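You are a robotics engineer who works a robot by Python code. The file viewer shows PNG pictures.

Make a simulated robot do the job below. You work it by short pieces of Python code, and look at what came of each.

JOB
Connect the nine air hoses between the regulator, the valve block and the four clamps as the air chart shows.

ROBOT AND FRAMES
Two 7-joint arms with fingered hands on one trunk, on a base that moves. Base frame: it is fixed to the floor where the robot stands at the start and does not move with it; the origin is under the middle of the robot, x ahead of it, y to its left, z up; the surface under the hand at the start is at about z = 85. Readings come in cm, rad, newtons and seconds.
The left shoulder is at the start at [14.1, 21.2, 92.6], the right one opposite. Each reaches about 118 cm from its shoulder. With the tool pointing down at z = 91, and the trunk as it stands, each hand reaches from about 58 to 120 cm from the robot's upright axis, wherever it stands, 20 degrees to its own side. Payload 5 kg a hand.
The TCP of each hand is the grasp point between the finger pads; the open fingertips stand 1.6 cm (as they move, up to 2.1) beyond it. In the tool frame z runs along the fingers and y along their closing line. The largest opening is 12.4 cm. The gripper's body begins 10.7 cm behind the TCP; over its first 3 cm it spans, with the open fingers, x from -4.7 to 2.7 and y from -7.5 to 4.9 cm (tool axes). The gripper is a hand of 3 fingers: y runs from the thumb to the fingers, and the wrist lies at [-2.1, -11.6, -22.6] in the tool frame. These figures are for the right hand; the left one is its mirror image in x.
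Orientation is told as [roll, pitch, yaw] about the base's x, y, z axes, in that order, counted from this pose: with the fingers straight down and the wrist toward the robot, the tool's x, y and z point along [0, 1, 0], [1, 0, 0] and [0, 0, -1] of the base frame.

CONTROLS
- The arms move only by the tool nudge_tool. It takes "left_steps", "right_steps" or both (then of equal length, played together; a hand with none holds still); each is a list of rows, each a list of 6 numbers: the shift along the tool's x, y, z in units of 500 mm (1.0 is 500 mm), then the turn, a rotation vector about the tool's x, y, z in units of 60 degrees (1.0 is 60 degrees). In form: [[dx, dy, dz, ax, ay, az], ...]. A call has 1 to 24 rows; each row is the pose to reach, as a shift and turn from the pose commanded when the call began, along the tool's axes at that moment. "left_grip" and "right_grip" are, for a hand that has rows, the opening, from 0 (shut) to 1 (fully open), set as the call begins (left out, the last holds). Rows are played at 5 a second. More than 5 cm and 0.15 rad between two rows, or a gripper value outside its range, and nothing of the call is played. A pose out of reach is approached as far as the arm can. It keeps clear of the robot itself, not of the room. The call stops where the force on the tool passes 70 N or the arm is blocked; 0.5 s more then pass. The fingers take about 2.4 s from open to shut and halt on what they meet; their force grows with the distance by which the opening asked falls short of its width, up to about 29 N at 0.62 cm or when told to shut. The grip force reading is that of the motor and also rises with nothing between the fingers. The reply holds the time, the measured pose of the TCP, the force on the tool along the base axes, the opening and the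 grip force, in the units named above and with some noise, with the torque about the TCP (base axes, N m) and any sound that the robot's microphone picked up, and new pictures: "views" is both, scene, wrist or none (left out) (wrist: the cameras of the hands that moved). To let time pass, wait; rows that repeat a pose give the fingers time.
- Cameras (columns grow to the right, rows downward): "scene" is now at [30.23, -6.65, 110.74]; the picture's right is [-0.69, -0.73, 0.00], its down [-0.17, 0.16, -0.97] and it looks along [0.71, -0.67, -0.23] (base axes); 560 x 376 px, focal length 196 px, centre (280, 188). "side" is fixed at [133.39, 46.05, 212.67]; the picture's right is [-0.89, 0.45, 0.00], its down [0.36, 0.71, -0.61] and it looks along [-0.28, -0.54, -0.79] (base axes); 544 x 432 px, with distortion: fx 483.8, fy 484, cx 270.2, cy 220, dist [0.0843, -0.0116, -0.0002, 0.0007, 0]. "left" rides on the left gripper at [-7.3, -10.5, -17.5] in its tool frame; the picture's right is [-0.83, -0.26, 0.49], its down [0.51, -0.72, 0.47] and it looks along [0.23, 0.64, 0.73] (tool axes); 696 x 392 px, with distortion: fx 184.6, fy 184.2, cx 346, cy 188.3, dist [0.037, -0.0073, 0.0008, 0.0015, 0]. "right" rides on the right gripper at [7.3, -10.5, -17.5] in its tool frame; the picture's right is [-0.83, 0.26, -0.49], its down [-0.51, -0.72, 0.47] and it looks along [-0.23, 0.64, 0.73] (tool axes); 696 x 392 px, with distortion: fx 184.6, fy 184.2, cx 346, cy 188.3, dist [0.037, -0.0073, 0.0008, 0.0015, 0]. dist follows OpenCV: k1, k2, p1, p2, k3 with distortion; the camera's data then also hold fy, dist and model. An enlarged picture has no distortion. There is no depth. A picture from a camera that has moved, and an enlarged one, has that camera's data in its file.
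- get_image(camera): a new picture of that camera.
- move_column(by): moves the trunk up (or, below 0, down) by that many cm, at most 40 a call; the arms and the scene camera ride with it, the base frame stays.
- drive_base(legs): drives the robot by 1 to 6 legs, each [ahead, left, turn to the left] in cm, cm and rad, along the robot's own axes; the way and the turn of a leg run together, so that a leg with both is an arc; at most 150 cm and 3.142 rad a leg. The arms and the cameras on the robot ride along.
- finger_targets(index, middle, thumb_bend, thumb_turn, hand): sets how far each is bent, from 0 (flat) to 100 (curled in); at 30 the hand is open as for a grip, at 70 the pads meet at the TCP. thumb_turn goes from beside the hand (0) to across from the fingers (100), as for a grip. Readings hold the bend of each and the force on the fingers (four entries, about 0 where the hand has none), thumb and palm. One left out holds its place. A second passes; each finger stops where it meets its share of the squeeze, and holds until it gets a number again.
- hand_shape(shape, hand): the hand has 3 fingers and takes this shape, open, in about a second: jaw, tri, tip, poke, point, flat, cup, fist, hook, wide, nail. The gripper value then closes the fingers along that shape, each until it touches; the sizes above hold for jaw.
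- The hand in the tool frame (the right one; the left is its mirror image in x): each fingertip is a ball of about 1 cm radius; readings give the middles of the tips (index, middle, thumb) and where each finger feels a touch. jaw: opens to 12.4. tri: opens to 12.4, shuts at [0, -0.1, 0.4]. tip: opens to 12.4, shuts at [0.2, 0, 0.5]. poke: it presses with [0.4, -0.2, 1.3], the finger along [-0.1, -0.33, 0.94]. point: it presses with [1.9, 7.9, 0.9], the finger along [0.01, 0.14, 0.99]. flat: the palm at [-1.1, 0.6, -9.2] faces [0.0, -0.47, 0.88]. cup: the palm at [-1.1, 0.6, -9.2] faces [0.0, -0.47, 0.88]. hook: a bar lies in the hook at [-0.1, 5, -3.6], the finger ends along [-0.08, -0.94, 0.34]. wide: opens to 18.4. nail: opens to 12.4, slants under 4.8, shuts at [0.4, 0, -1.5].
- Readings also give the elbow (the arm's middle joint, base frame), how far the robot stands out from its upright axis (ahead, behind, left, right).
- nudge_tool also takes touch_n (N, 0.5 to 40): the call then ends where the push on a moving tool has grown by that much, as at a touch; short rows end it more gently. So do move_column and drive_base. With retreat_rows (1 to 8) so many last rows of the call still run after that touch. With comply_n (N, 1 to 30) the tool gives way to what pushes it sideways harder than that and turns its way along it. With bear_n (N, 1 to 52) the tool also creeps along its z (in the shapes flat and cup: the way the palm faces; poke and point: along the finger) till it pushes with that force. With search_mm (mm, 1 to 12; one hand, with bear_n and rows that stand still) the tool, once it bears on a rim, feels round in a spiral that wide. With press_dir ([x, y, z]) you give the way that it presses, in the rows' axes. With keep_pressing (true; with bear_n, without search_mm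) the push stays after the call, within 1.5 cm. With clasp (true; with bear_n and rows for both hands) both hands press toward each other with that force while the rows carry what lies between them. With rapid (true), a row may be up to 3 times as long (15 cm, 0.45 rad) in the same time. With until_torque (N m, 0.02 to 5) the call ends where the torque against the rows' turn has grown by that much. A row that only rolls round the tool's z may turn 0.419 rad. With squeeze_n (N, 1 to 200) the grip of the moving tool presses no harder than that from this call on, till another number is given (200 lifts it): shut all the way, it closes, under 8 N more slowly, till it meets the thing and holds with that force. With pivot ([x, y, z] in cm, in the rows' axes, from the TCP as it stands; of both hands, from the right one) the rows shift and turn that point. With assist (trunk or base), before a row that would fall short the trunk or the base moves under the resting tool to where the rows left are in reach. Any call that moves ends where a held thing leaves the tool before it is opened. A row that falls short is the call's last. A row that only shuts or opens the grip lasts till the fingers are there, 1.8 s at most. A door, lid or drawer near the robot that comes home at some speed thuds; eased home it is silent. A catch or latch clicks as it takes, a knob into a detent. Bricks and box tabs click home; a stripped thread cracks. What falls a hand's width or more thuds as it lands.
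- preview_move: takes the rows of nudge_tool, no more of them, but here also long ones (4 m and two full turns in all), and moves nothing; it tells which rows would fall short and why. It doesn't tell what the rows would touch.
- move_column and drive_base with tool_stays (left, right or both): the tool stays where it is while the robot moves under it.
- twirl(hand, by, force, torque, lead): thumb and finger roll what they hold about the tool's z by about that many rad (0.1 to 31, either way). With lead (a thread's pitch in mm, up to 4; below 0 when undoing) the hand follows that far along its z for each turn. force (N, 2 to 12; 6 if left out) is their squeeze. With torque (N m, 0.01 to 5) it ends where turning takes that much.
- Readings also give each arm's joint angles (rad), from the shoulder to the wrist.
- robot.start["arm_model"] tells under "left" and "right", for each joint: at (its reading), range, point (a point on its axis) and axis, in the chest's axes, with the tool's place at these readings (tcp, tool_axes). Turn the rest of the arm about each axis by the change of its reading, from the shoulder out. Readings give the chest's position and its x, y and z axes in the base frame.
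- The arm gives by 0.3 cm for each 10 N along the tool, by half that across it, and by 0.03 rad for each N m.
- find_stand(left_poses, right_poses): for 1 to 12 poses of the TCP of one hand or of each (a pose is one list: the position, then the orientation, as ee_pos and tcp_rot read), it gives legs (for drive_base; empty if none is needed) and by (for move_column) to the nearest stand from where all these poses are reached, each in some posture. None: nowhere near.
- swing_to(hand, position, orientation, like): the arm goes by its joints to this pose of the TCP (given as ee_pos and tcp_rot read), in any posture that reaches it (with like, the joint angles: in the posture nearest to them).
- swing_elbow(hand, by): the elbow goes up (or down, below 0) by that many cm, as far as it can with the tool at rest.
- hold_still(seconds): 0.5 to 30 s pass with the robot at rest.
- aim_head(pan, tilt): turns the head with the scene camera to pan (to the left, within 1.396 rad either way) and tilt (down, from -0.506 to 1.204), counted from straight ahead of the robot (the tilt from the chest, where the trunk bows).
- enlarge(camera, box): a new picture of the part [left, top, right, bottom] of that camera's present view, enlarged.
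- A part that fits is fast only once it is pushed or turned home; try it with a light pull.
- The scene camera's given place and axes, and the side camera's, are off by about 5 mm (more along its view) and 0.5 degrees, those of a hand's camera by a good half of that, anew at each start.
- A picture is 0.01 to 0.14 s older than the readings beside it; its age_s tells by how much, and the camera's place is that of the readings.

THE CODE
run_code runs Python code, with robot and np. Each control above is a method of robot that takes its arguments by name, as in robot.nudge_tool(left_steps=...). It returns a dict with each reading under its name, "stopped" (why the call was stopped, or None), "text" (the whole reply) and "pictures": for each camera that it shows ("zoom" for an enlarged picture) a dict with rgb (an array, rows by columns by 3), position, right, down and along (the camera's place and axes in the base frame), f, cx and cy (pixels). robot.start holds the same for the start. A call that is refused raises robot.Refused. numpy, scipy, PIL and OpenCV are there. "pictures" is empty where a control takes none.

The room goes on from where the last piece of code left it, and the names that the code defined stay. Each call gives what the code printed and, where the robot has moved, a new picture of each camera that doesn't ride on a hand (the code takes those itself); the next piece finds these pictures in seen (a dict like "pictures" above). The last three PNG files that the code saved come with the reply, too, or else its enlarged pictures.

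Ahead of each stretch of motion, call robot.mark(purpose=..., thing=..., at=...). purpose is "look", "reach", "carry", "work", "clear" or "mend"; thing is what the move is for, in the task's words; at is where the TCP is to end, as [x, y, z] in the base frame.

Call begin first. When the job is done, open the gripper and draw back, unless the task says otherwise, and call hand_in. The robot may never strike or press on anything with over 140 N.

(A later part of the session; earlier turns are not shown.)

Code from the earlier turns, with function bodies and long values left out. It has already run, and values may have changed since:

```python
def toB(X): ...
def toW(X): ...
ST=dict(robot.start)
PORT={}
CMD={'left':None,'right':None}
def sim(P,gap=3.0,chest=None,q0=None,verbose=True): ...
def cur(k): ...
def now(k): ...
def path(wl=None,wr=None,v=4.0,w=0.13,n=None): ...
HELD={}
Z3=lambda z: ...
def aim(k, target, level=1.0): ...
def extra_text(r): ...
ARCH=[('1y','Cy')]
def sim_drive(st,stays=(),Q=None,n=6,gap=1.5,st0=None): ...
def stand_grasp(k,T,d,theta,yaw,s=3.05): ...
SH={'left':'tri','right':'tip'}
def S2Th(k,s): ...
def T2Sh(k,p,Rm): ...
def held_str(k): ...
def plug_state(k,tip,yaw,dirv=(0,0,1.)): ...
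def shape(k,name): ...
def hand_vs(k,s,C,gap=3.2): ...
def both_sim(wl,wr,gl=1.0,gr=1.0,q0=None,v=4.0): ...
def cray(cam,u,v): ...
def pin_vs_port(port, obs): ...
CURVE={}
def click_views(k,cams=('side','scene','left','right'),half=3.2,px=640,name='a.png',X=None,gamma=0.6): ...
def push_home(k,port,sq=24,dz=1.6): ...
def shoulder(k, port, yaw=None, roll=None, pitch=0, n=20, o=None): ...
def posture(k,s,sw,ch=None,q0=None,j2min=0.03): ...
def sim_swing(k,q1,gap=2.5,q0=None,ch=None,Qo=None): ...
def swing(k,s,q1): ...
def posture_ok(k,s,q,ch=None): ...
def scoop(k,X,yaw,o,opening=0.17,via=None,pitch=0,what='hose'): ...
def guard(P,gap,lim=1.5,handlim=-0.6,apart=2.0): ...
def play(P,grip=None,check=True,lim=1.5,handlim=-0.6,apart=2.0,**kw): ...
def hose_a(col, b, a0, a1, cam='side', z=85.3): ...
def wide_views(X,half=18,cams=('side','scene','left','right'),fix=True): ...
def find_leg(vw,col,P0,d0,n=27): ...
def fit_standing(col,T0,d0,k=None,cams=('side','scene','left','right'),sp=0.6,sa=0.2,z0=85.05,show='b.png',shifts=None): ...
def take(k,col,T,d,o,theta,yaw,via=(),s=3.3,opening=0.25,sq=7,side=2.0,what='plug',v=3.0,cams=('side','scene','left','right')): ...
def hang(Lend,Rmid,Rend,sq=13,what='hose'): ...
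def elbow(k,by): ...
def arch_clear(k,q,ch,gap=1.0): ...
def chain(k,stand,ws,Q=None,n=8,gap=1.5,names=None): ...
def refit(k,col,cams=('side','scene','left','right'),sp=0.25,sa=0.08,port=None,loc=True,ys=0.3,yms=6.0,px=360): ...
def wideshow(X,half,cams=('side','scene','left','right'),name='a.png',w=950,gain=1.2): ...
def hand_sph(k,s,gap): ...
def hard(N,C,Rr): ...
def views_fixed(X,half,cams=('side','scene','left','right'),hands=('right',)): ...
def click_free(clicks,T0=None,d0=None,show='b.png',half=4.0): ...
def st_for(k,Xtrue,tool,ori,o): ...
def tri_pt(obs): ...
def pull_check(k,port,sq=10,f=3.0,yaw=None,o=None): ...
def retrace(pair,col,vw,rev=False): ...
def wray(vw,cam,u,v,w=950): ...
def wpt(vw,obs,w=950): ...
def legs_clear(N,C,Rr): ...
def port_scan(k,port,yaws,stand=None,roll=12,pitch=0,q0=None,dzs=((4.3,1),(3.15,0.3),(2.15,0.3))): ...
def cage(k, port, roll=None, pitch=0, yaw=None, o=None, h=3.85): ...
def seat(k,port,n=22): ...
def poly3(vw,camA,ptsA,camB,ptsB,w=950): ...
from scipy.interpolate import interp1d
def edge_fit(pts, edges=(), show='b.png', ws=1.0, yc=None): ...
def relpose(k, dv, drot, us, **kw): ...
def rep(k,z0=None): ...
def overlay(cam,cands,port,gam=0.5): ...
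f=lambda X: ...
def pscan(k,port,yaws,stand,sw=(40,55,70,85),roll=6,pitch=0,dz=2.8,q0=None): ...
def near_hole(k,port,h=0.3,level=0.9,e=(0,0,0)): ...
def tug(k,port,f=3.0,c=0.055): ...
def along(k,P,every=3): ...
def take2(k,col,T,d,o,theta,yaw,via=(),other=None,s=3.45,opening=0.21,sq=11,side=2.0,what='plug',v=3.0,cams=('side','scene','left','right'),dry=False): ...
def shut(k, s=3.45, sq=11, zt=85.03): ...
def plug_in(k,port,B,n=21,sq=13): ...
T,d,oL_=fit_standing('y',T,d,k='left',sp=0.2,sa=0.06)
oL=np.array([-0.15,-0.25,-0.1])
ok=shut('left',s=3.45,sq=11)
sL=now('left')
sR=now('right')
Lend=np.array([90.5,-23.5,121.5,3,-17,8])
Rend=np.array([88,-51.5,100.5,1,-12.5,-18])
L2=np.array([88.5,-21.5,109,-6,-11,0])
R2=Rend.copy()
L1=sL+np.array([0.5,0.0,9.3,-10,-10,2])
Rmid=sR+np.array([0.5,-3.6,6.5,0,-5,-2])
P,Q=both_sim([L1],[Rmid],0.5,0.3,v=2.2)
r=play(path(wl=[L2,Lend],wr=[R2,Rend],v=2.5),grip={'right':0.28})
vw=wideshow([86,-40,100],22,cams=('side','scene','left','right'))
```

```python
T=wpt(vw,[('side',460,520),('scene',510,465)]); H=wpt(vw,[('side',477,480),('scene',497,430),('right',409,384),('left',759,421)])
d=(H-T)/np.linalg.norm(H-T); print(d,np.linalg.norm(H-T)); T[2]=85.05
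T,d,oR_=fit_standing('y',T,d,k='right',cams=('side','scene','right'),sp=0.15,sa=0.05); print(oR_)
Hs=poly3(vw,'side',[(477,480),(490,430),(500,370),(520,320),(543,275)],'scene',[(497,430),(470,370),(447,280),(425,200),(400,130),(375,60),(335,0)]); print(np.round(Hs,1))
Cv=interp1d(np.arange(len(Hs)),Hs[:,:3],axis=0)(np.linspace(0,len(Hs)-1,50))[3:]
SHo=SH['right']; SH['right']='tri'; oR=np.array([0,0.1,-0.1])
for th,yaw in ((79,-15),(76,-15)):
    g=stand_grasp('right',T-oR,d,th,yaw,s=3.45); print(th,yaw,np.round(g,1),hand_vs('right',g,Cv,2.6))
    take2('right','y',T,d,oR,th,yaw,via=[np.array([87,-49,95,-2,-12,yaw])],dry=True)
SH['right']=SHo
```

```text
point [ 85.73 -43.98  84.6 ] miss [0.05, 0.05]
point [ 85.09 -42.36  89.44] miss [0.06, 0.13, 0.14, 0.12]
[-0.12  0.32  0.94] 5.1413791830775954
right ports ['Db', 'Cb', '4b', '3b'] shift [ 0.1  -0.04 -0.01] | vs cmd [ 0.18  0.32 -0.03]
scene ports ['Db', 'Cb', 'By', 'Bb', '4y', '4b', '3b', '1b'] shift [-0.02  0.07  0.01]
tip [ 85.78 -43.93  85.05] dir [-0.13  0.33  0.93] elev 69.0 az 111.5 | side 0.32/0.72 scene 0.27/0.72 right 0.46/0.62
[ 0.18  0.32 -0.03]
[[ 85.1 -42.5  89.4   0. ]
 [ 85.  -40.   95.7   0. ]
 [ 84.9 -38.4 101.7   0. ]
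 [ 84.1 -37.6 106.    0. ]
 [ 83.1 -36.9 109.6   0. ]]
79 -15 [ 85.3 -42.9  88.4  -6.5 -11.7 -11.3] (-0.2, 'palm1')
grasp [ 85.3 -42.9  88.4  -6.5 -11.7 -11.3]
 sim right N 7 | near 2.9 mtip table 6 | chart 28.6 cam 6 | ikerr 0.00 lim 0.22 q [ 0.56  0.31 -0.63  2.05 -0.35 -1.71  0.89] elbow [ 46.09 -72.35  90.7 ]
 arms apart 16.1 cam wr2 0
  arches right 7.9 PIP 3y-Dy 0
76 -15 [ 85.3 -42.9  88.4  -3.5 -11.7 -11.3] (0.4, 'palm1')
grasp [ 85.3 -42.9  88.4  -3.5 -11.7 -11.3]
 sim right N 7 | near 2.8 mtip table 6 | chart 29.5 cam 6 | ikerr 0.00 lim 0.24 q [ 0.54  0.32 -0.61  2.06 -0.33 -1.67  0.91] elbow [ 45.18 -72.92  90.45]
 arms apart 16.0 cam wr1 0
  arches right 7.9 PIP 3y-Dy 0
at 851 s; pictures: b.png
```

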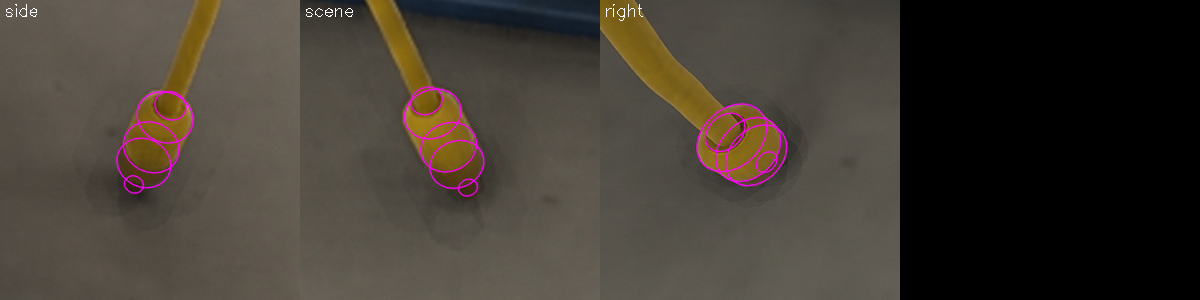

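```python
robot.mark(purpose='reach',thing='yellow plug for clamp B',at=toW(T+3.45*d).tolist())
shape('right','tri'); CMD['right']=None
take2('right','y',T,d,oR,78,-15,via=[np.array([87,-49,95,-2,-12,-15])],v=1.8,what='yellow plug for clamp B')
```

```text
grasp [ 85.3 -42.9  88.4  -5.5 -11.7 -11.3]
 sim right N 10 | near 2.9 mtip table 9 | chart 28.9 cam 9 | ikerr 0.00 lim 0.23 q [ 0.55  0.31 -0.63  2.05 -0.34 -1.69  0.9 ] elbow [ 45.79 -72.53  90.6 ]
 arms apart 15.8 cam wr2 0
  arches right 7.7 PIP 3y-Dy 0
right S [ 85.4  -42.93  88.57  -5.67 -11.52 -11.36] gap 2.37 grip 0.0 tips [1.18, 2.24, 0.46] [0.03, -2.35, 0.44] ff 0.0 0.0 touch None F [0.2, -0.1, 0.1]
right ports ['Cb', '4y', '4b', '3b'] shift [-0.06  0.04 -0.03] | vs cmd [ 0.13 -0.05 -0.02]
right tip [ 85.82 -44.06  85.09] dir [-0.13  0.39  0.91] elev 65.8 az 109.2 | side 0.27/0.58 right 0.34/0.58
   in hand: theta 75.0 yawmis -1.4 pinch at 3.47 offset [ 0.2  -0.16  0.06] | moved [-0.07  0.03 -0.05]
at 855 s; pictures: scene, side, a.png
```

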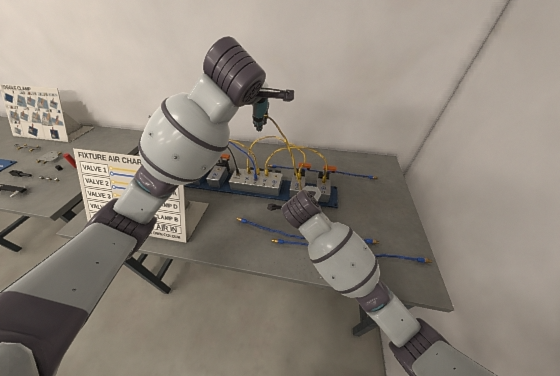

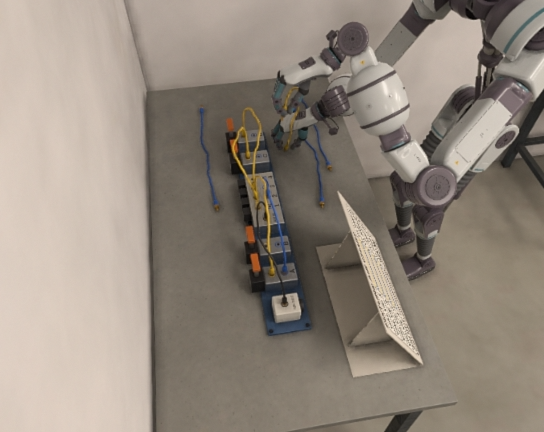

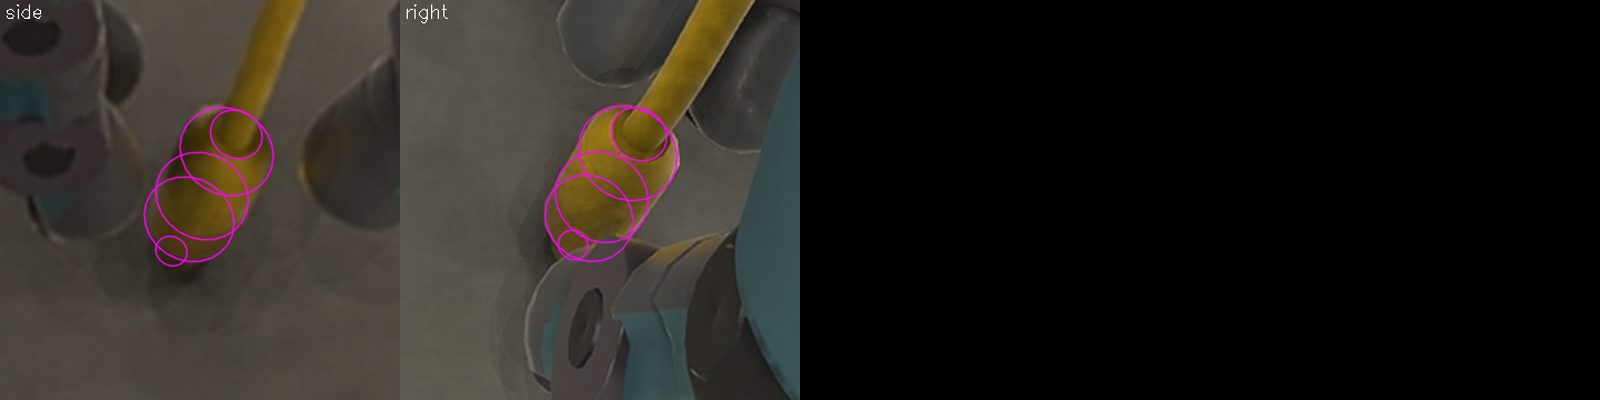

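```python
ok=shut('right',s=3.45,sq=10); print(ok)
port_scan('left','4y',(0,15,28,40),roll=8,dzs=((4.7,1),(2.3,1)))
click_views('left',cams=('side','scene','left'))
```

```text
off (tool) [ 0.18 -0.16  0.13]
  > stops so far: 1
  > stops so far: 1
right S [ 85.34 -42.83  88.55  -5.56 -11.52 -11.36] gap 0.49 grip 6.6 tips [1.2, 1.35, 0.52] [-0.08, -1.47, 0.32] ff 4.3 5.1 touch [[0.68, 0.8, 0.44], [-0.52, 0.51, 1.04], [0.29, -0.62, 0.37]] F [-0.08, -0.15, 0.26]
   sank -88.55 F [-0.03 -0.17  0.26] M [-0.03  0.04  0.02] [4.3, 2.3, 0.0, 0.0, 5.1, 0.0] [[1.2, 1.35, 0.52], [-1.23, 0.8, 0.42], [-0.08, -1.47, 0.32]]
True
0 chart 5.2 e0.0 lim0.69 j2 0.32  | 2.1 plug3y; lo 2.2 3y-Dy; hi 0.2 palm2 | 1.2 valve; lo 2.2 3y-Dy; hi -1.2 palm2
15 chart 7.8 e0.0 lim0.59 j2 0.28  | 1.8 plug3y; lo 1.5 3y-Dy; hi -0.2 palm2 | 1.2 valve; lo 1.5 3y-Dy; hi -1.5 palm2
28 chart 9.2 e0.0 lim0.48 j2 0.24  | 1.6 plug3y; lo 0.8 3y-Dy; hi -0.6 palm2 | 0.7 plug3y; lo 0.9 3y-Dy; hi -1.8 palm2
40 chart 10.5 e0.0 lim0.37 j2 0.19  | 1.5 plug3y; lo 0.0 3y-Dy; hi -1.0 palm2 | 0.4 plug3y; lo 0.0 3y-Dy; hi -2.1 palm2
left ports [] shift [0. 0. 0.] | vs cmd [ 0.1  -0.06  0.05]
scene ports ['Db', 'By', 'Bb', '4y', '4b', '3b', '1b'] shift [-0.02  0.07  0.  ]
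['side', 'scene', 'left']
at 857 s; pictures: scene, side, a.png
```

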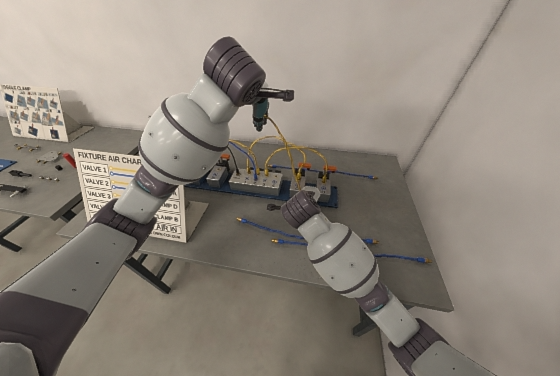

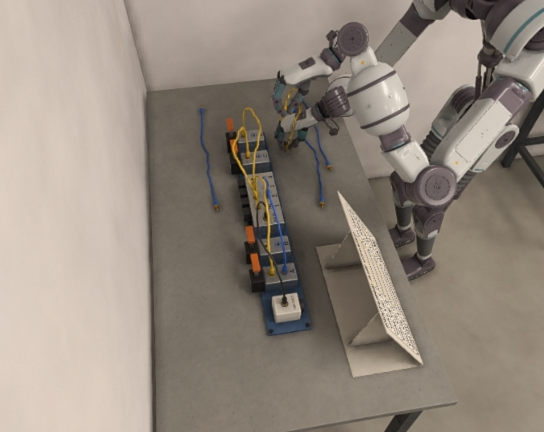

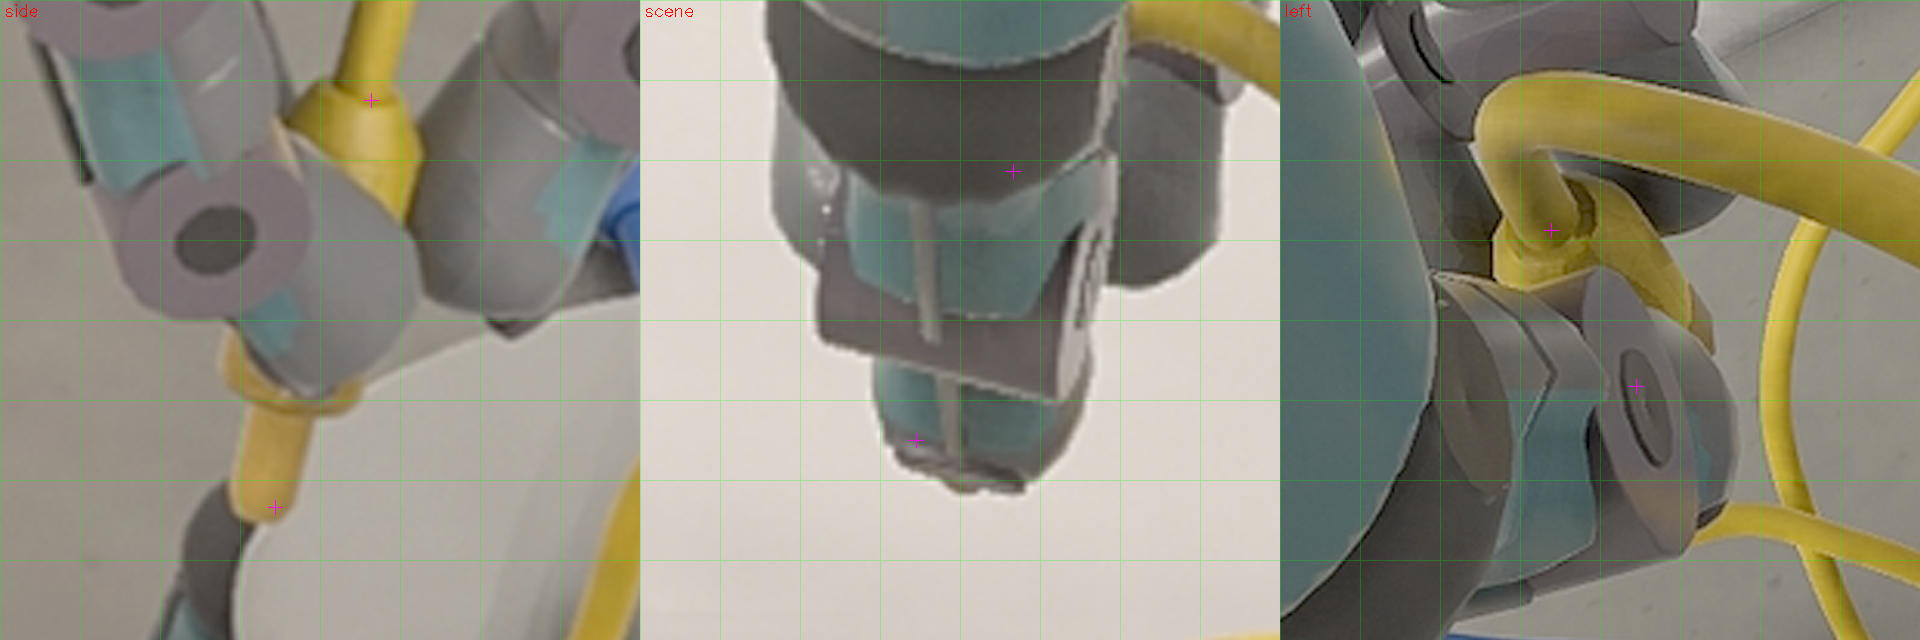

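```python
T,d=edge_fit([('side',0.33,262,492),('side',4.5,366,85),('left',4.5,275,212)],[('side',0.72,219,365,None),('side',0.72,362,395,None),('side',0.74,425,160,None),('left',0.72,434,335,None),('left',0.74,410,305,2.05),('left',0.74,212,250,None)],ws=0.5,show=None)
sL=now('left'); sR=now('right')
hov=plug_state('left',PORT['4y']+Z3(1.2)-np.array([0.08,-0.12,-0.05]),12); print(np.round(hov,1))
wl=[np.array([89.5,-25.5,112,-2,-13,9]),np.array([90,-27.5,101.5,-6,-6,11]),hov+np.array([-6,-1.0,1.2,1,-1,0]),hov+np.array([-2,-0.4,0.4,0,0,0]),hov]
wr=[sR+np.array([1,-3,5,2,0,0]),np.array([88,-50,100,2,-11,-12]),np.array([90,-51,103,4,-10,-12]),np.array([91,-51.5,104,5,-10,-12]),np.array([91,-51.5,104,5,-10,-12])]
P,Q=both_sim(wl,wr,0.4,0.6,v=2.7); along('right',P,4)
for i in range(0,len(P['left'])):
    s=T2Sh('left',*P['left'][i]); print(i,np.round(s).astype(int),[ (''.join(ar),)+hand_vs('left',s,CURVE[ar],0.4) for ar in ARCH if hand_vs('left',s,CURVE[ar],0.4)[0]<1.0])
```

```text
left tip [ 91.64 -22.47 118.53] dir [-0.28 -0.37  0.89] elev 62.4 az -127.7 | in hand: theta 74.4 yawmis -3.3 pinch at 3.37 offset [-0.16  0.05  0.04] | sd [0.05 0.04 0.05] chi 21.5
[100.3 -26.2  95.8 -15.6   3.3  12. ]
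 sim left N 14 | near 1.5 mtip plug3y 12 | chart 5.4 fa19 13 | ikerr 0.00 lim 0.20 q [ 1.    0.3  -0.62  1.58  0.49 -1.4   0.76] elbow [ 50.68  -3.27 101.76]
 sim right N 14 | near 3.2 mtip table 0 | chart 29.1 cam 0 | ikerr 0.00 lim 0.23 q [ 0.68  0.39 -0.3   2.18  0.03 -1.77  0.76] elbow [ 51.92 -75.95  94.68]
 arms apart 2.2 cam cam 7
  arches left -0.9 mPIP 3y-Dy 10
  arches right 6.9 DIP 3y-Dy 11
0 [ 85 -43  89  -6 -12 -11] el [ 46 -72  91] sw 27 j6 0.30
4 [ 87 -47  95  -3 -11 -11] el [ 48 -74  92] sw 29 j6 0.26
8 [ 89 -51 102   3 -11 -12] el [ 50 -76  94] sw 28 j6 0.23
12 [ 91 -52 104   5 -10 -12] el [ 52 -76  95] sw 28 j6 0.23
13 [ 91 -52 104   5 -10 -12] el [ 52 -76  95] sw 28 j6 0.23
0 [ 90 -24 121   3 -17   8] []
1 [ 90 -24 119   1 -16   8] []
2 [ 90 -25 116   0 -15   9] []
3 [ 90 -25 113  -2 -14   9] []
4 [ 90 -26 110  -3 -12   9] []
5 [ 90 -27 107  -4 -10  10] []
6 [ 90 -27 104  -5  -8  10] []
7 [ 90 -27 102  -6  -6  11] []
8 [ 91 -27  99 -10  -2  12] []
9 [ 94 -27  97 -14   2  12] [('3yDy', 0.3, 'prox')]
10 [ 97 -27  96 -15   3  12] [('3yDy', -0.9, 'mPIP')]
11 [ 99 -26  96 -16   3  12] [('3yDy', 0.4, 'mmid')]
12 [100 -26  96 -16   3  12] [('3yDy', 0.8, 'thenar')]
13 [100 -26  96 -16   3  12] [('1yCy', 0.9, 'palm1'), ('3yDy', 0.7, 'thenar')]
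at 857 s; pictures: none, as the robot has not moved
```

```python
wr=[sR+np.array([1,-4.5,4,3,0,0]),np.array([88,-52.5,99,4,-11,-10]),np.array([90,-53,103,5,-10,-11]),np.array([91,-52.5,104,5,-10,-12]),np.array([91,-52.5,104,5,-10,-12])]
P,Q=both_sim(wl,wr,0.4,0.6,v=2.3)
robot.mark(purpose='carry',thing='yellow hose to valve 4',at=S2Th('left',hov)[0].tolist())
r=play(P); print(extra_text(r)); rep('left'); rep('right')
vw=wideshow([99,-30,102],14,cams=('side','scene','left','right'),name='b.png')
click_views('left',X=PORT['4y']+Z3(2.6))
```

```text
sim left N 16 | near 1.5 mtip plug3y 14 | chart 5.4 fa19 15 | ikerr 0.00 lim 0.20 q [ 1.    0.3  -0.62  1.58  0.49 -1.4   0.76] elbow [ 50.68  -3.28 101.75]
 sim right N 16 | near 3.1 mtip table 0 | chart 29.2 cam 0 | ikerr 0.00 lim 0.24 q [ 0.68  0.43 -0.3   2.18  0.06 -1.76  0.78] elbow [ 51.92 -77.71  95.31]
 arms apart 5.7 cam cam 8
  arches left -0.9 mPIP 3y-Dy 12
  arches right 7.6 DIP 3y-Dy 13
stops so far: 1
left S [100.36 -26.23  95.75 -15.24   3.38  12.42] gap 0.13 grip 10.3 tips [-1.45, 1.1, 0.6] [0.2, -1.35, 0.39] ff 8.6 7.0 touch [[-0.84, 0.65, 0.43], [0.57, 0.29, 0.49], [-0.07, -0.46, 0.33]] F [-1.6, 0.3, 0.2]
   sank -95.75 F [-1.62 -0.18  0.2 ] M [-0.02  0.02  0.08] [8.6, 4.9, 0.0, 0.0, 7.0, 0.1] [[-1.45, 1.1, 0.6], [1.26, 0.22, 0.19], [0.2, -1.35, 0.39]]
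right S [ 90.83 -52.39 103.8    4.87 -10.08 -11.82] gap 0.36 grip 7.0 tips [1.32, 1.19, 0.48] [0.02, -1.38, 0.38] ff 5.7 5.7 touch [[0.69, 0.65, 0.35], [-0.49, 0.38, 0.97], [0.23, -0.59, 0.42]] F [-0.3, 0.0, 0.4]
   sank -103.80 F [-0.29 -0.09  0.4 ] M [ 0.02 -0.    0.01] [5.7, 2.4, 0.0, 0.0, 5.7, 0.0] [[1.32, 1.19, 0.48], [-1.23, 0.8, 0.42], [0.02, -1.38, 0.38]]
['side', 'scene', 'left', 'right']
left ports ['Db', 'Cb', '4b', '3b', '1b'] shift [-0.02 -0.11 -0.04] | vs cmd [ 0.01 -0.1  -0.03]
right ports ['Db', 'Cb', '4y', '4b', '3b'] shift [0.04 0.11 0.08] | vs cmd [-0.12  0.15 -0.24]
scene ports ['Db', 'Cb', '4y', '4b', '3b', '1b'] shift [-0.04  0.07  0.03]
['side', 'scene', 'left', 'right']
at 861 s; pictures: scene, side, b.png, a.png
```

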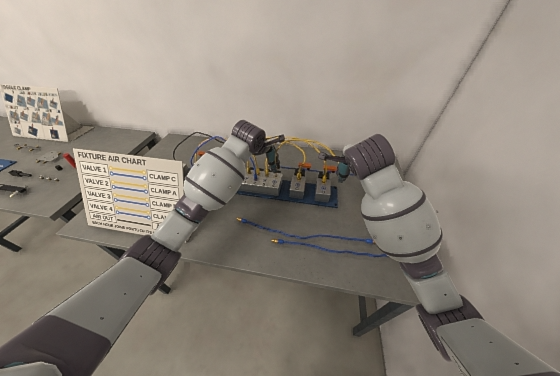

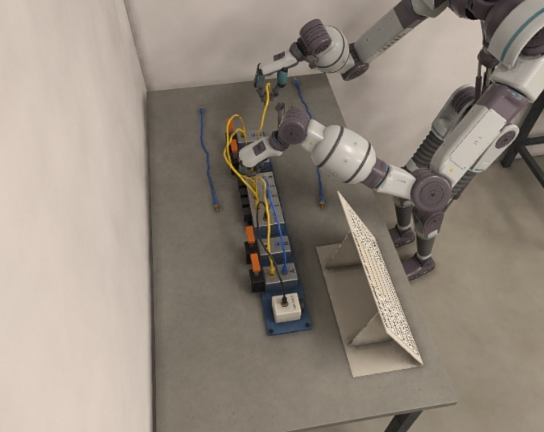

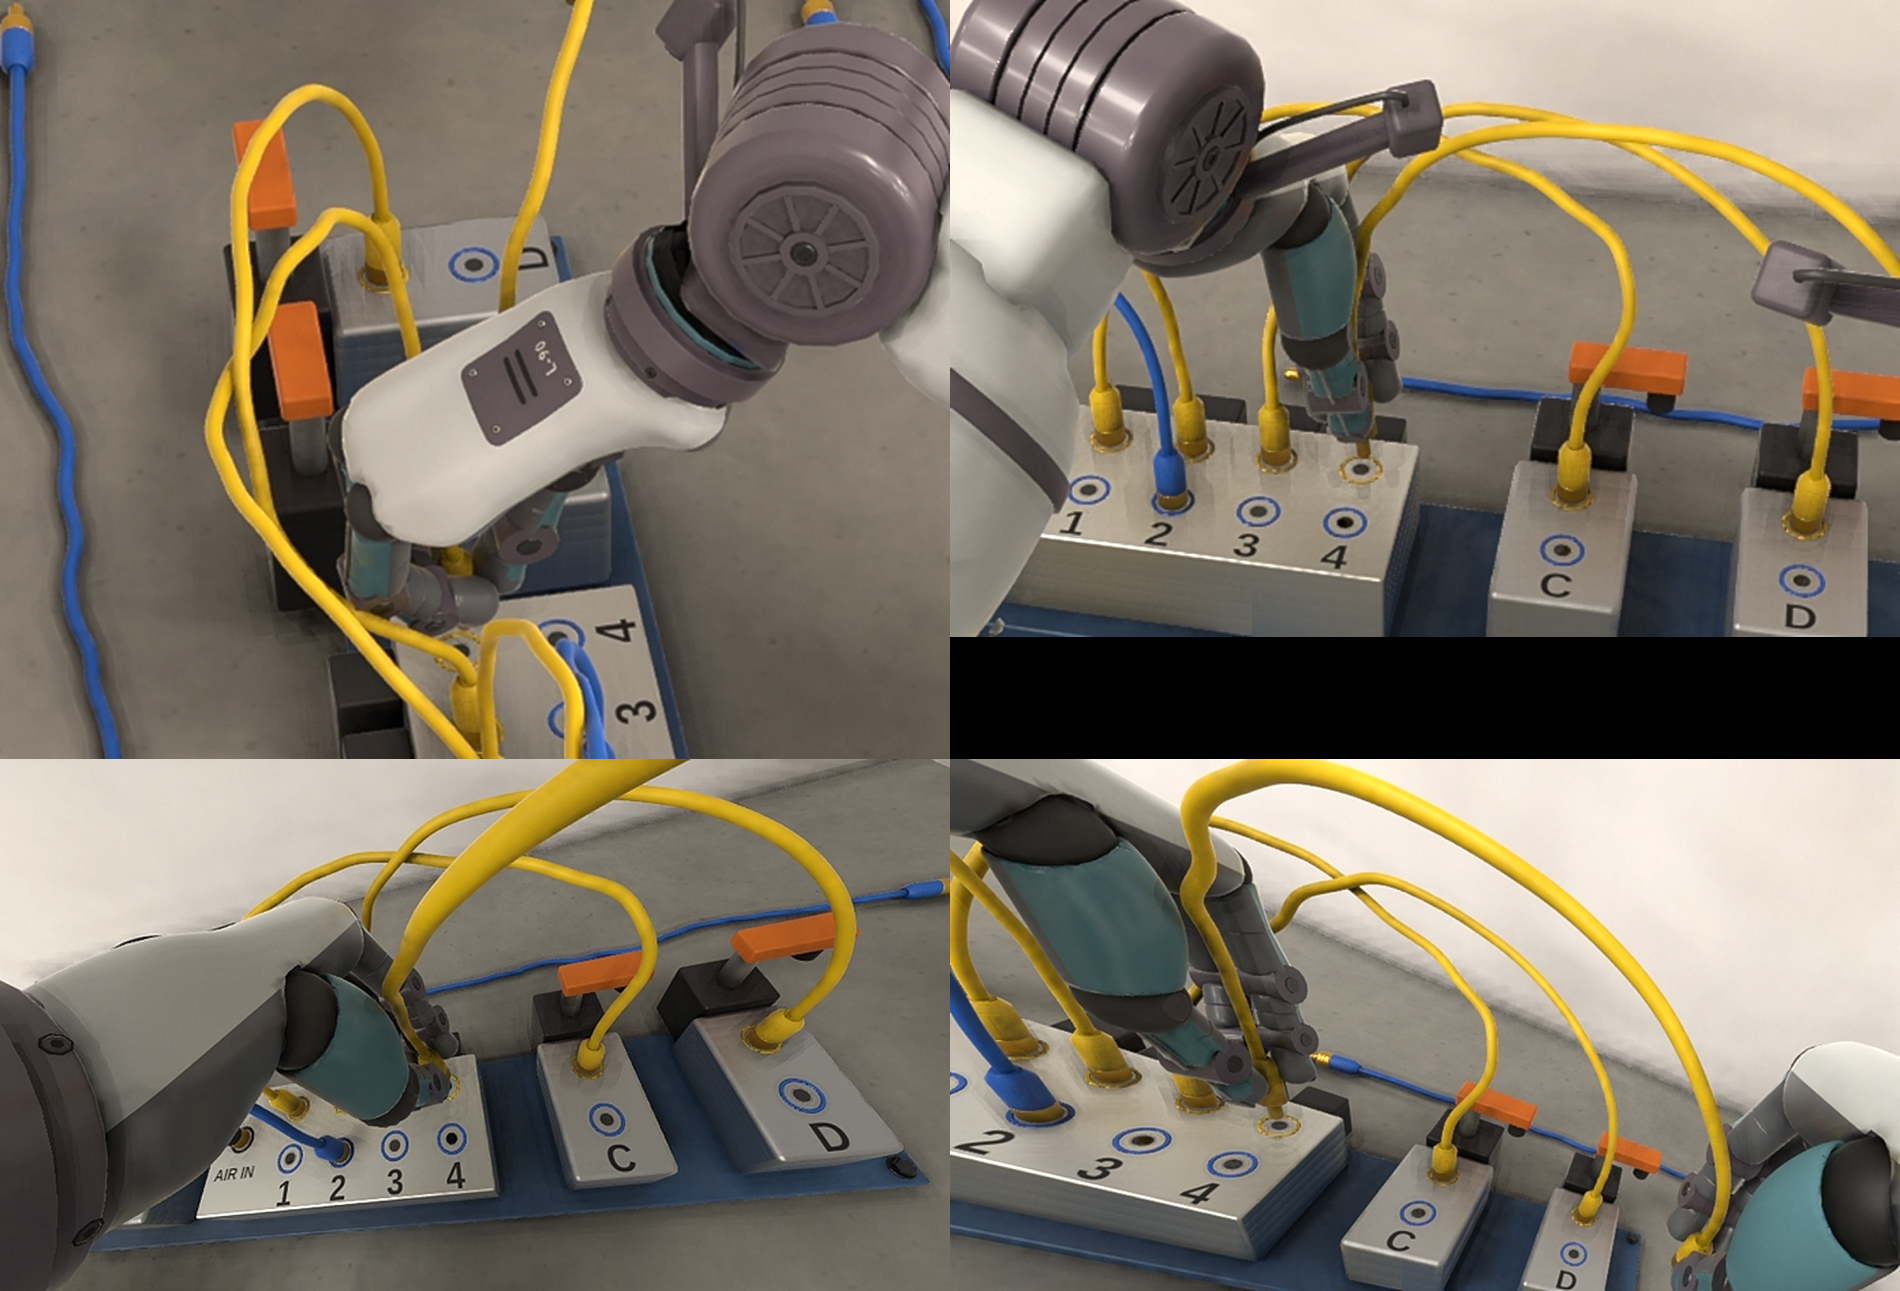

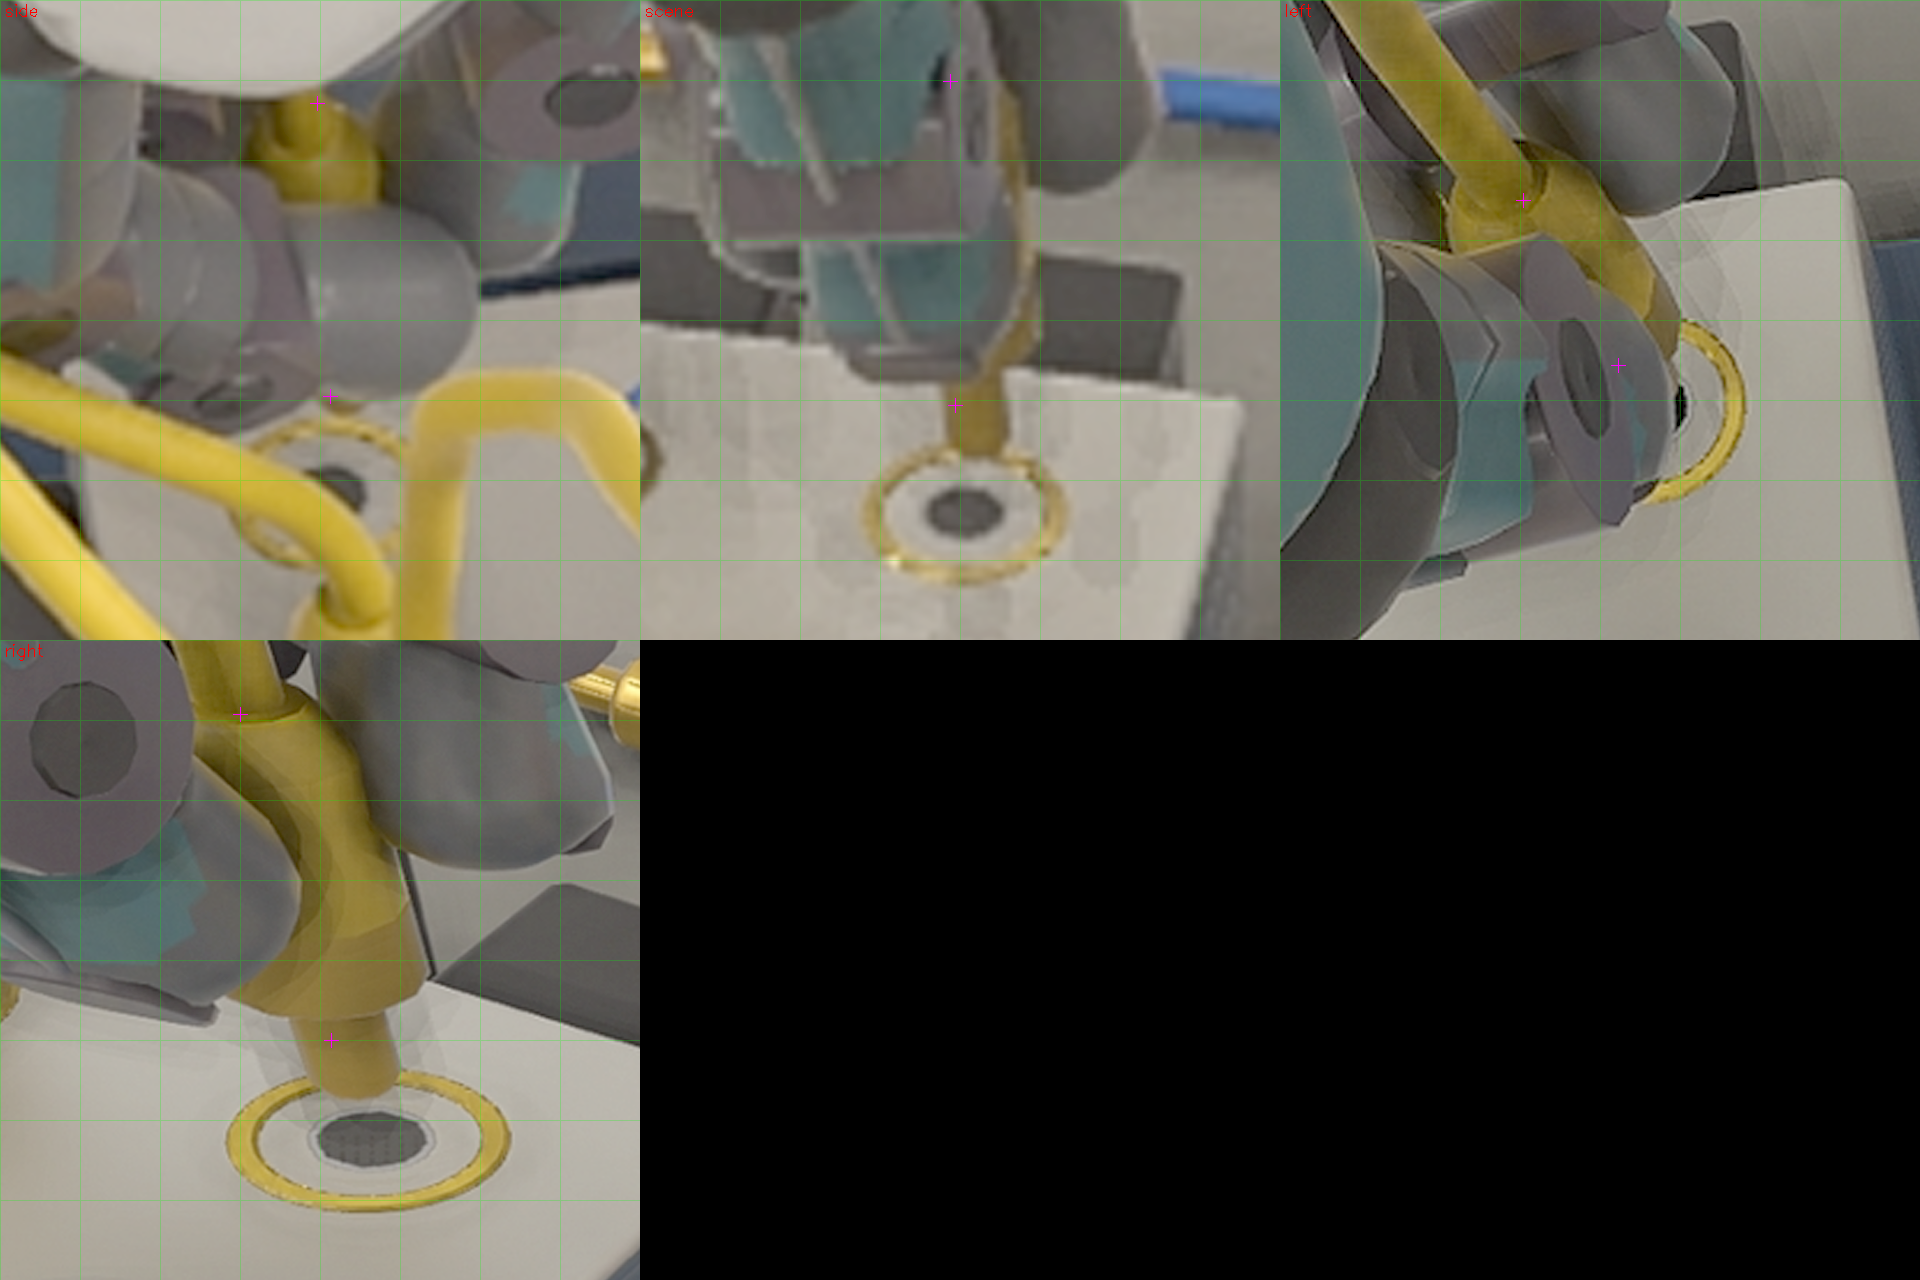

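```python
import inspect
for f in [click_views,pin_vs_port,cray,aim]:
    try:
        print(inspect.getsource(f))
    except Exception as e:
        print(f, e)
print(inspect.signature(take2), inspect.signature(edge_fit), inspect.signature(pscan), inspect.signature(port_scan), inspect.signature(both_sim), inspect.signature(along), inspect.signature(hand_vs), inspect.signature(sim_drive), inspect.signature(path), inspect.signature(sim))
print(now('left'),now('right'), HELD)
```

```text
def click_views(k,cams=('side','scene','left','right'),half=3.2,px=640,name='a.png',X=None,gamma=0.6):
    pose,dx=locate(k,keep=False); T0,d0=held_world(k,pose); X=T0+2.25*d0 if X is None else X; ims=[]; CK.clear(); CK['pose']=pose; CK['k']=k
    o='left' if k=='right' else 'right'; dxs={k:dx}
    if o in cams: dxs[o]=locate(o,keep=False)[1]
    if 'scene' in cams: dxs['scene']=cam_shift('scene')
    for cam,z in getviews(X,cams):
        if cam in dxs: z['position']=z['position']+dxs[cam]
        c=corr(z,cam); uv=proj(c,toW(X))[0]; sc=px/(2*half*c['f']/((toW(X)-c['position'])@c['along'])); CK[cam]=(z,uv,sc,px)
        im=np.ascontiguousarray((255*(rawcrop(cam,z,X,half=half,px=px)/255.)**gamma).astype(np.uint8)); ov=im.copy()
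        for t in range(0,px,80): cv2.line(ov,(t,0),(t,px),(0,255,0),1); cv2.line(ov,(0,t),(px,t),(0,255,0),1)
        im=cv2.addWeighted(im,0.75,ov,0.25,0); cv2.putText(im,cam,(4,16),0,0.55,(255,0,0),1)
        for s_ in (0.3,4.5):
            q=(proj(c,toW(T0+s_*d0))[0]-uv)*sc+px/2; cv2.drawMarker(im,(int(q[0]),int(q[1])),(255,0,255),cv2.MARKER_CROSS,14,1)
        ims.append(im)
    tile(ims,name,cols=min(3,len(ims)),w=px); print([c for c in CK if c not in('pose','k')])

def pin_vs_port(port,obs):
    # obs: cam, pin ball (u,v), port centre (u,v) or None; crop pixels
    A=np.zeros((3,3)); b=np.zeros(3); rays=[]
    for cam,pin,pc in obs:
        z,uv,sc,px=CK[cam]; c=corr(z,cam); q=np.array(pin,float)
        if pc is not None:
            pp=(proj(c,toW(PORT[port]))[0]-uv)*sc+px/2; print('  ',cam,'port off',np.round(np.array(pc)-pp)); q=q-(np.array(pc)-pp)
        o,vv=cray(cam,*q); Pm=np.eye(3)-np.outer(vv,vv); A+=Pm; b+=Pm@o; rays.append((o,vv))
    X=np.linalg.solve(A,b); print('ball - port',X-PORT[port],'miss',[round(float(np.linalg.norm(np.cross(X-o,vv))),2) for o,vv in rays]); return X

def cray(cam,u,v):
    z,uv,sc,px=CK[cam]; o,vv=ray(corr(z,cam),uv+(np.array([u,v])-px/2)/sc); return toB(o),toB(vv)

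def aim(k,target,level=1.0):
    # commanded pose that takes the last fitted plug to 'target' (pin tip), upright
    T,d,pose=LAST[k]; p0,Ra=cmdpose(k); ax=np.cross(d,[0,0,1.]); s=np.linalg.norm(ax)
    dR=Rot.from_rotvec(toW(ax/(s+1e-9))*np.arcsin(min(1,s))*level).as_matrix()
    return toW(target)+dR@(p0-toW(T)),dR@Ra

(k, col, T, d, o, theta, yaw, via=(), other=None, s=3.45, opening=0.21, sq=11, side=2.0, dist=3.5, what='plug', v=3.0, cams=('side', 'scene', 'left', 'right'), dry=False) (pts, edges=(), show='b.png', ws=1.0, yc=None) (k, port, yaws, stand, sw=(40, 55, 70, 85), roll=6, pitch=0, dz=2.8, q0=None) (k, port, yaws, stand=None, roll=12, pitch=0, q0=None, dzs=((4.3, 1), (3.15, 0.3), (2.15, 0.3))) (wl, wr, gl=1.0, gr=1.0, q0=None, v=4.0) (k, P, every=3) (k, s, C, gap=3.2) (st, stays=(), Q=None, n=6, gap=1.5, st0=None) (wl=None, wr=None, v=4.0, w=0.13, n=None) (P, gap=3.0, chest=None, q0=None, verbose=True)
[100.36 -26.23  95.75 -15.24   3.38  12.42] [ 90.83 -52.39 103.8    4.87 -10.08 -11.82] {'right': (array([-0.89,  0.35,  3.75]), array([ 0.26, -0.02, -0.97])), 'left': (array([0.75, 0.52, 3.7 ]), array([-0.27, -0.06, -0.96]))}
at 861 s; pictures: none, as the robot has not moved
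```

```python
click_views('left',X=PORT['4y']+Z3(2.6))
```

```text
left ports ['Db', 'Cb', '4b', '3b', '1b'] shift [-0.02 -0.11 -0.04] | vs cmd [ 0.01 -0.1  -0.03]
right ports ['Db', 'Cb', '4y', '4b', '3b'] shift [0.04 0.11 0.09] | vs cmd [-0.12  0.15 -0.24]
scene ports ['Db', 'Cb', '4y', '4b', '3b', '1b'] shift [-0.04  0.07  0.03]
['side', 'scene', 'left', 'right']
at 861 s; pictures: a.png
```

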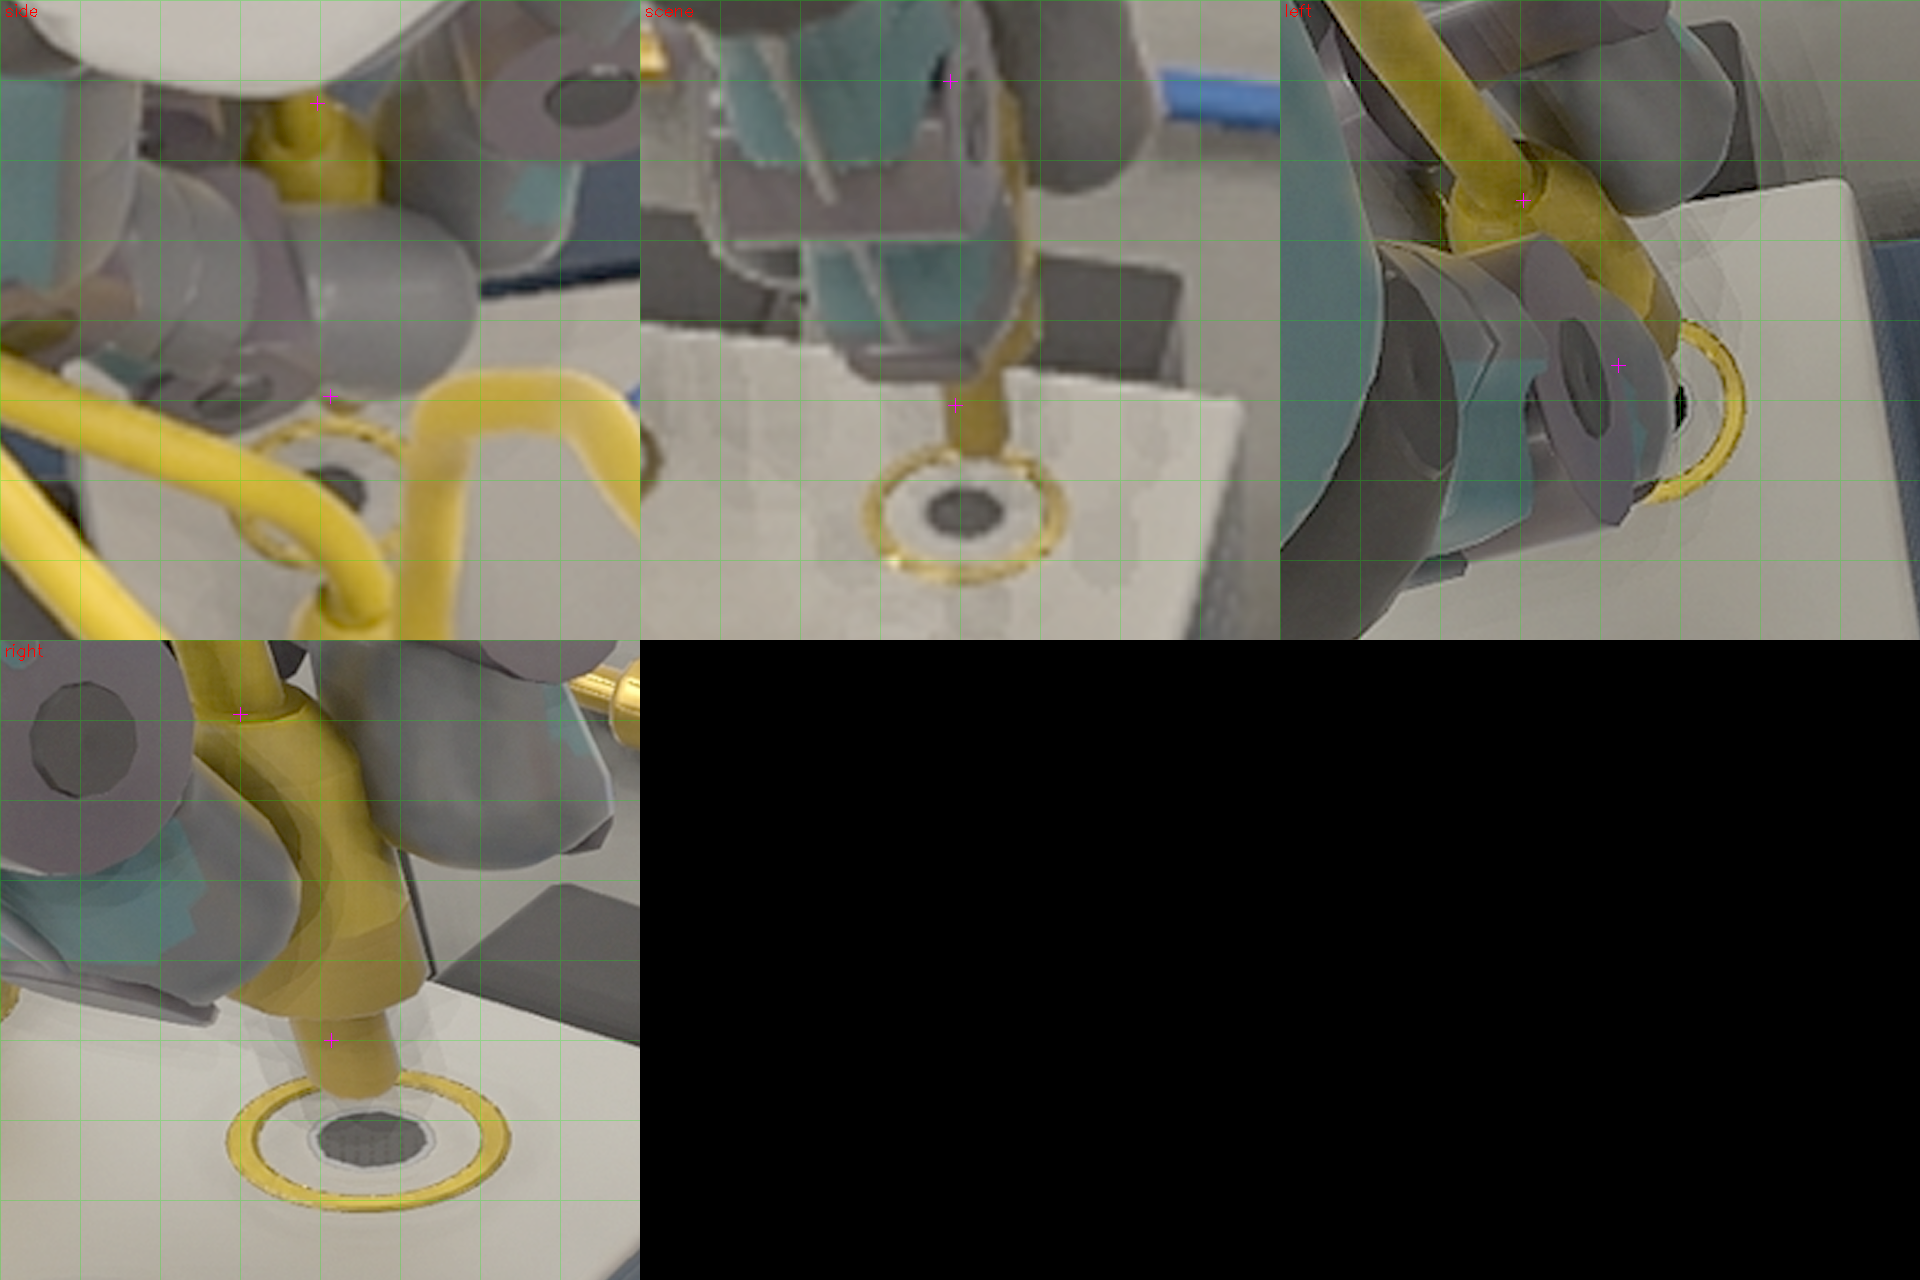

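```python
B=pin_vs_port('4y',[('scene',(338,428),(325,513)),('right',(354,427),(371,499)),('side',(345,380),(330,490))])
T,d=edge_fit([('scene',0.33,338,428),('right',0.33,354,427),('right',4.5,243,68),('side',4.5,308,135),('side',0.33,345,380),('left',4.5,225,180)],[('right',0.8,430,335,None),('left',0.8,400,335,None)],ws=0.3)
print(T+0.33*d-PORT['4y'],d)
```

```text
scene port off [ 1. -0.]
   right port off [ 0. -2.]
   side port off [ 2. -6.]
ball - port [-0.22 -0.2   1.37] miss [0.01, 0.01, 0.0]
left tip [100.09 -26.57  92.28] dir [0.11 0.08 0.99] elev 82.2 az 34.3 | in hand: theta 77.7 yawmis 4.0 pinch at 3.45 offset [-0.06  0.19  0.03] | sd [0.05 0.04 0.04] chi 27.6
[-0.31 -0.09  1.48] [0.11 0.08 0.99]
at 861 s; pictures: b.png
```

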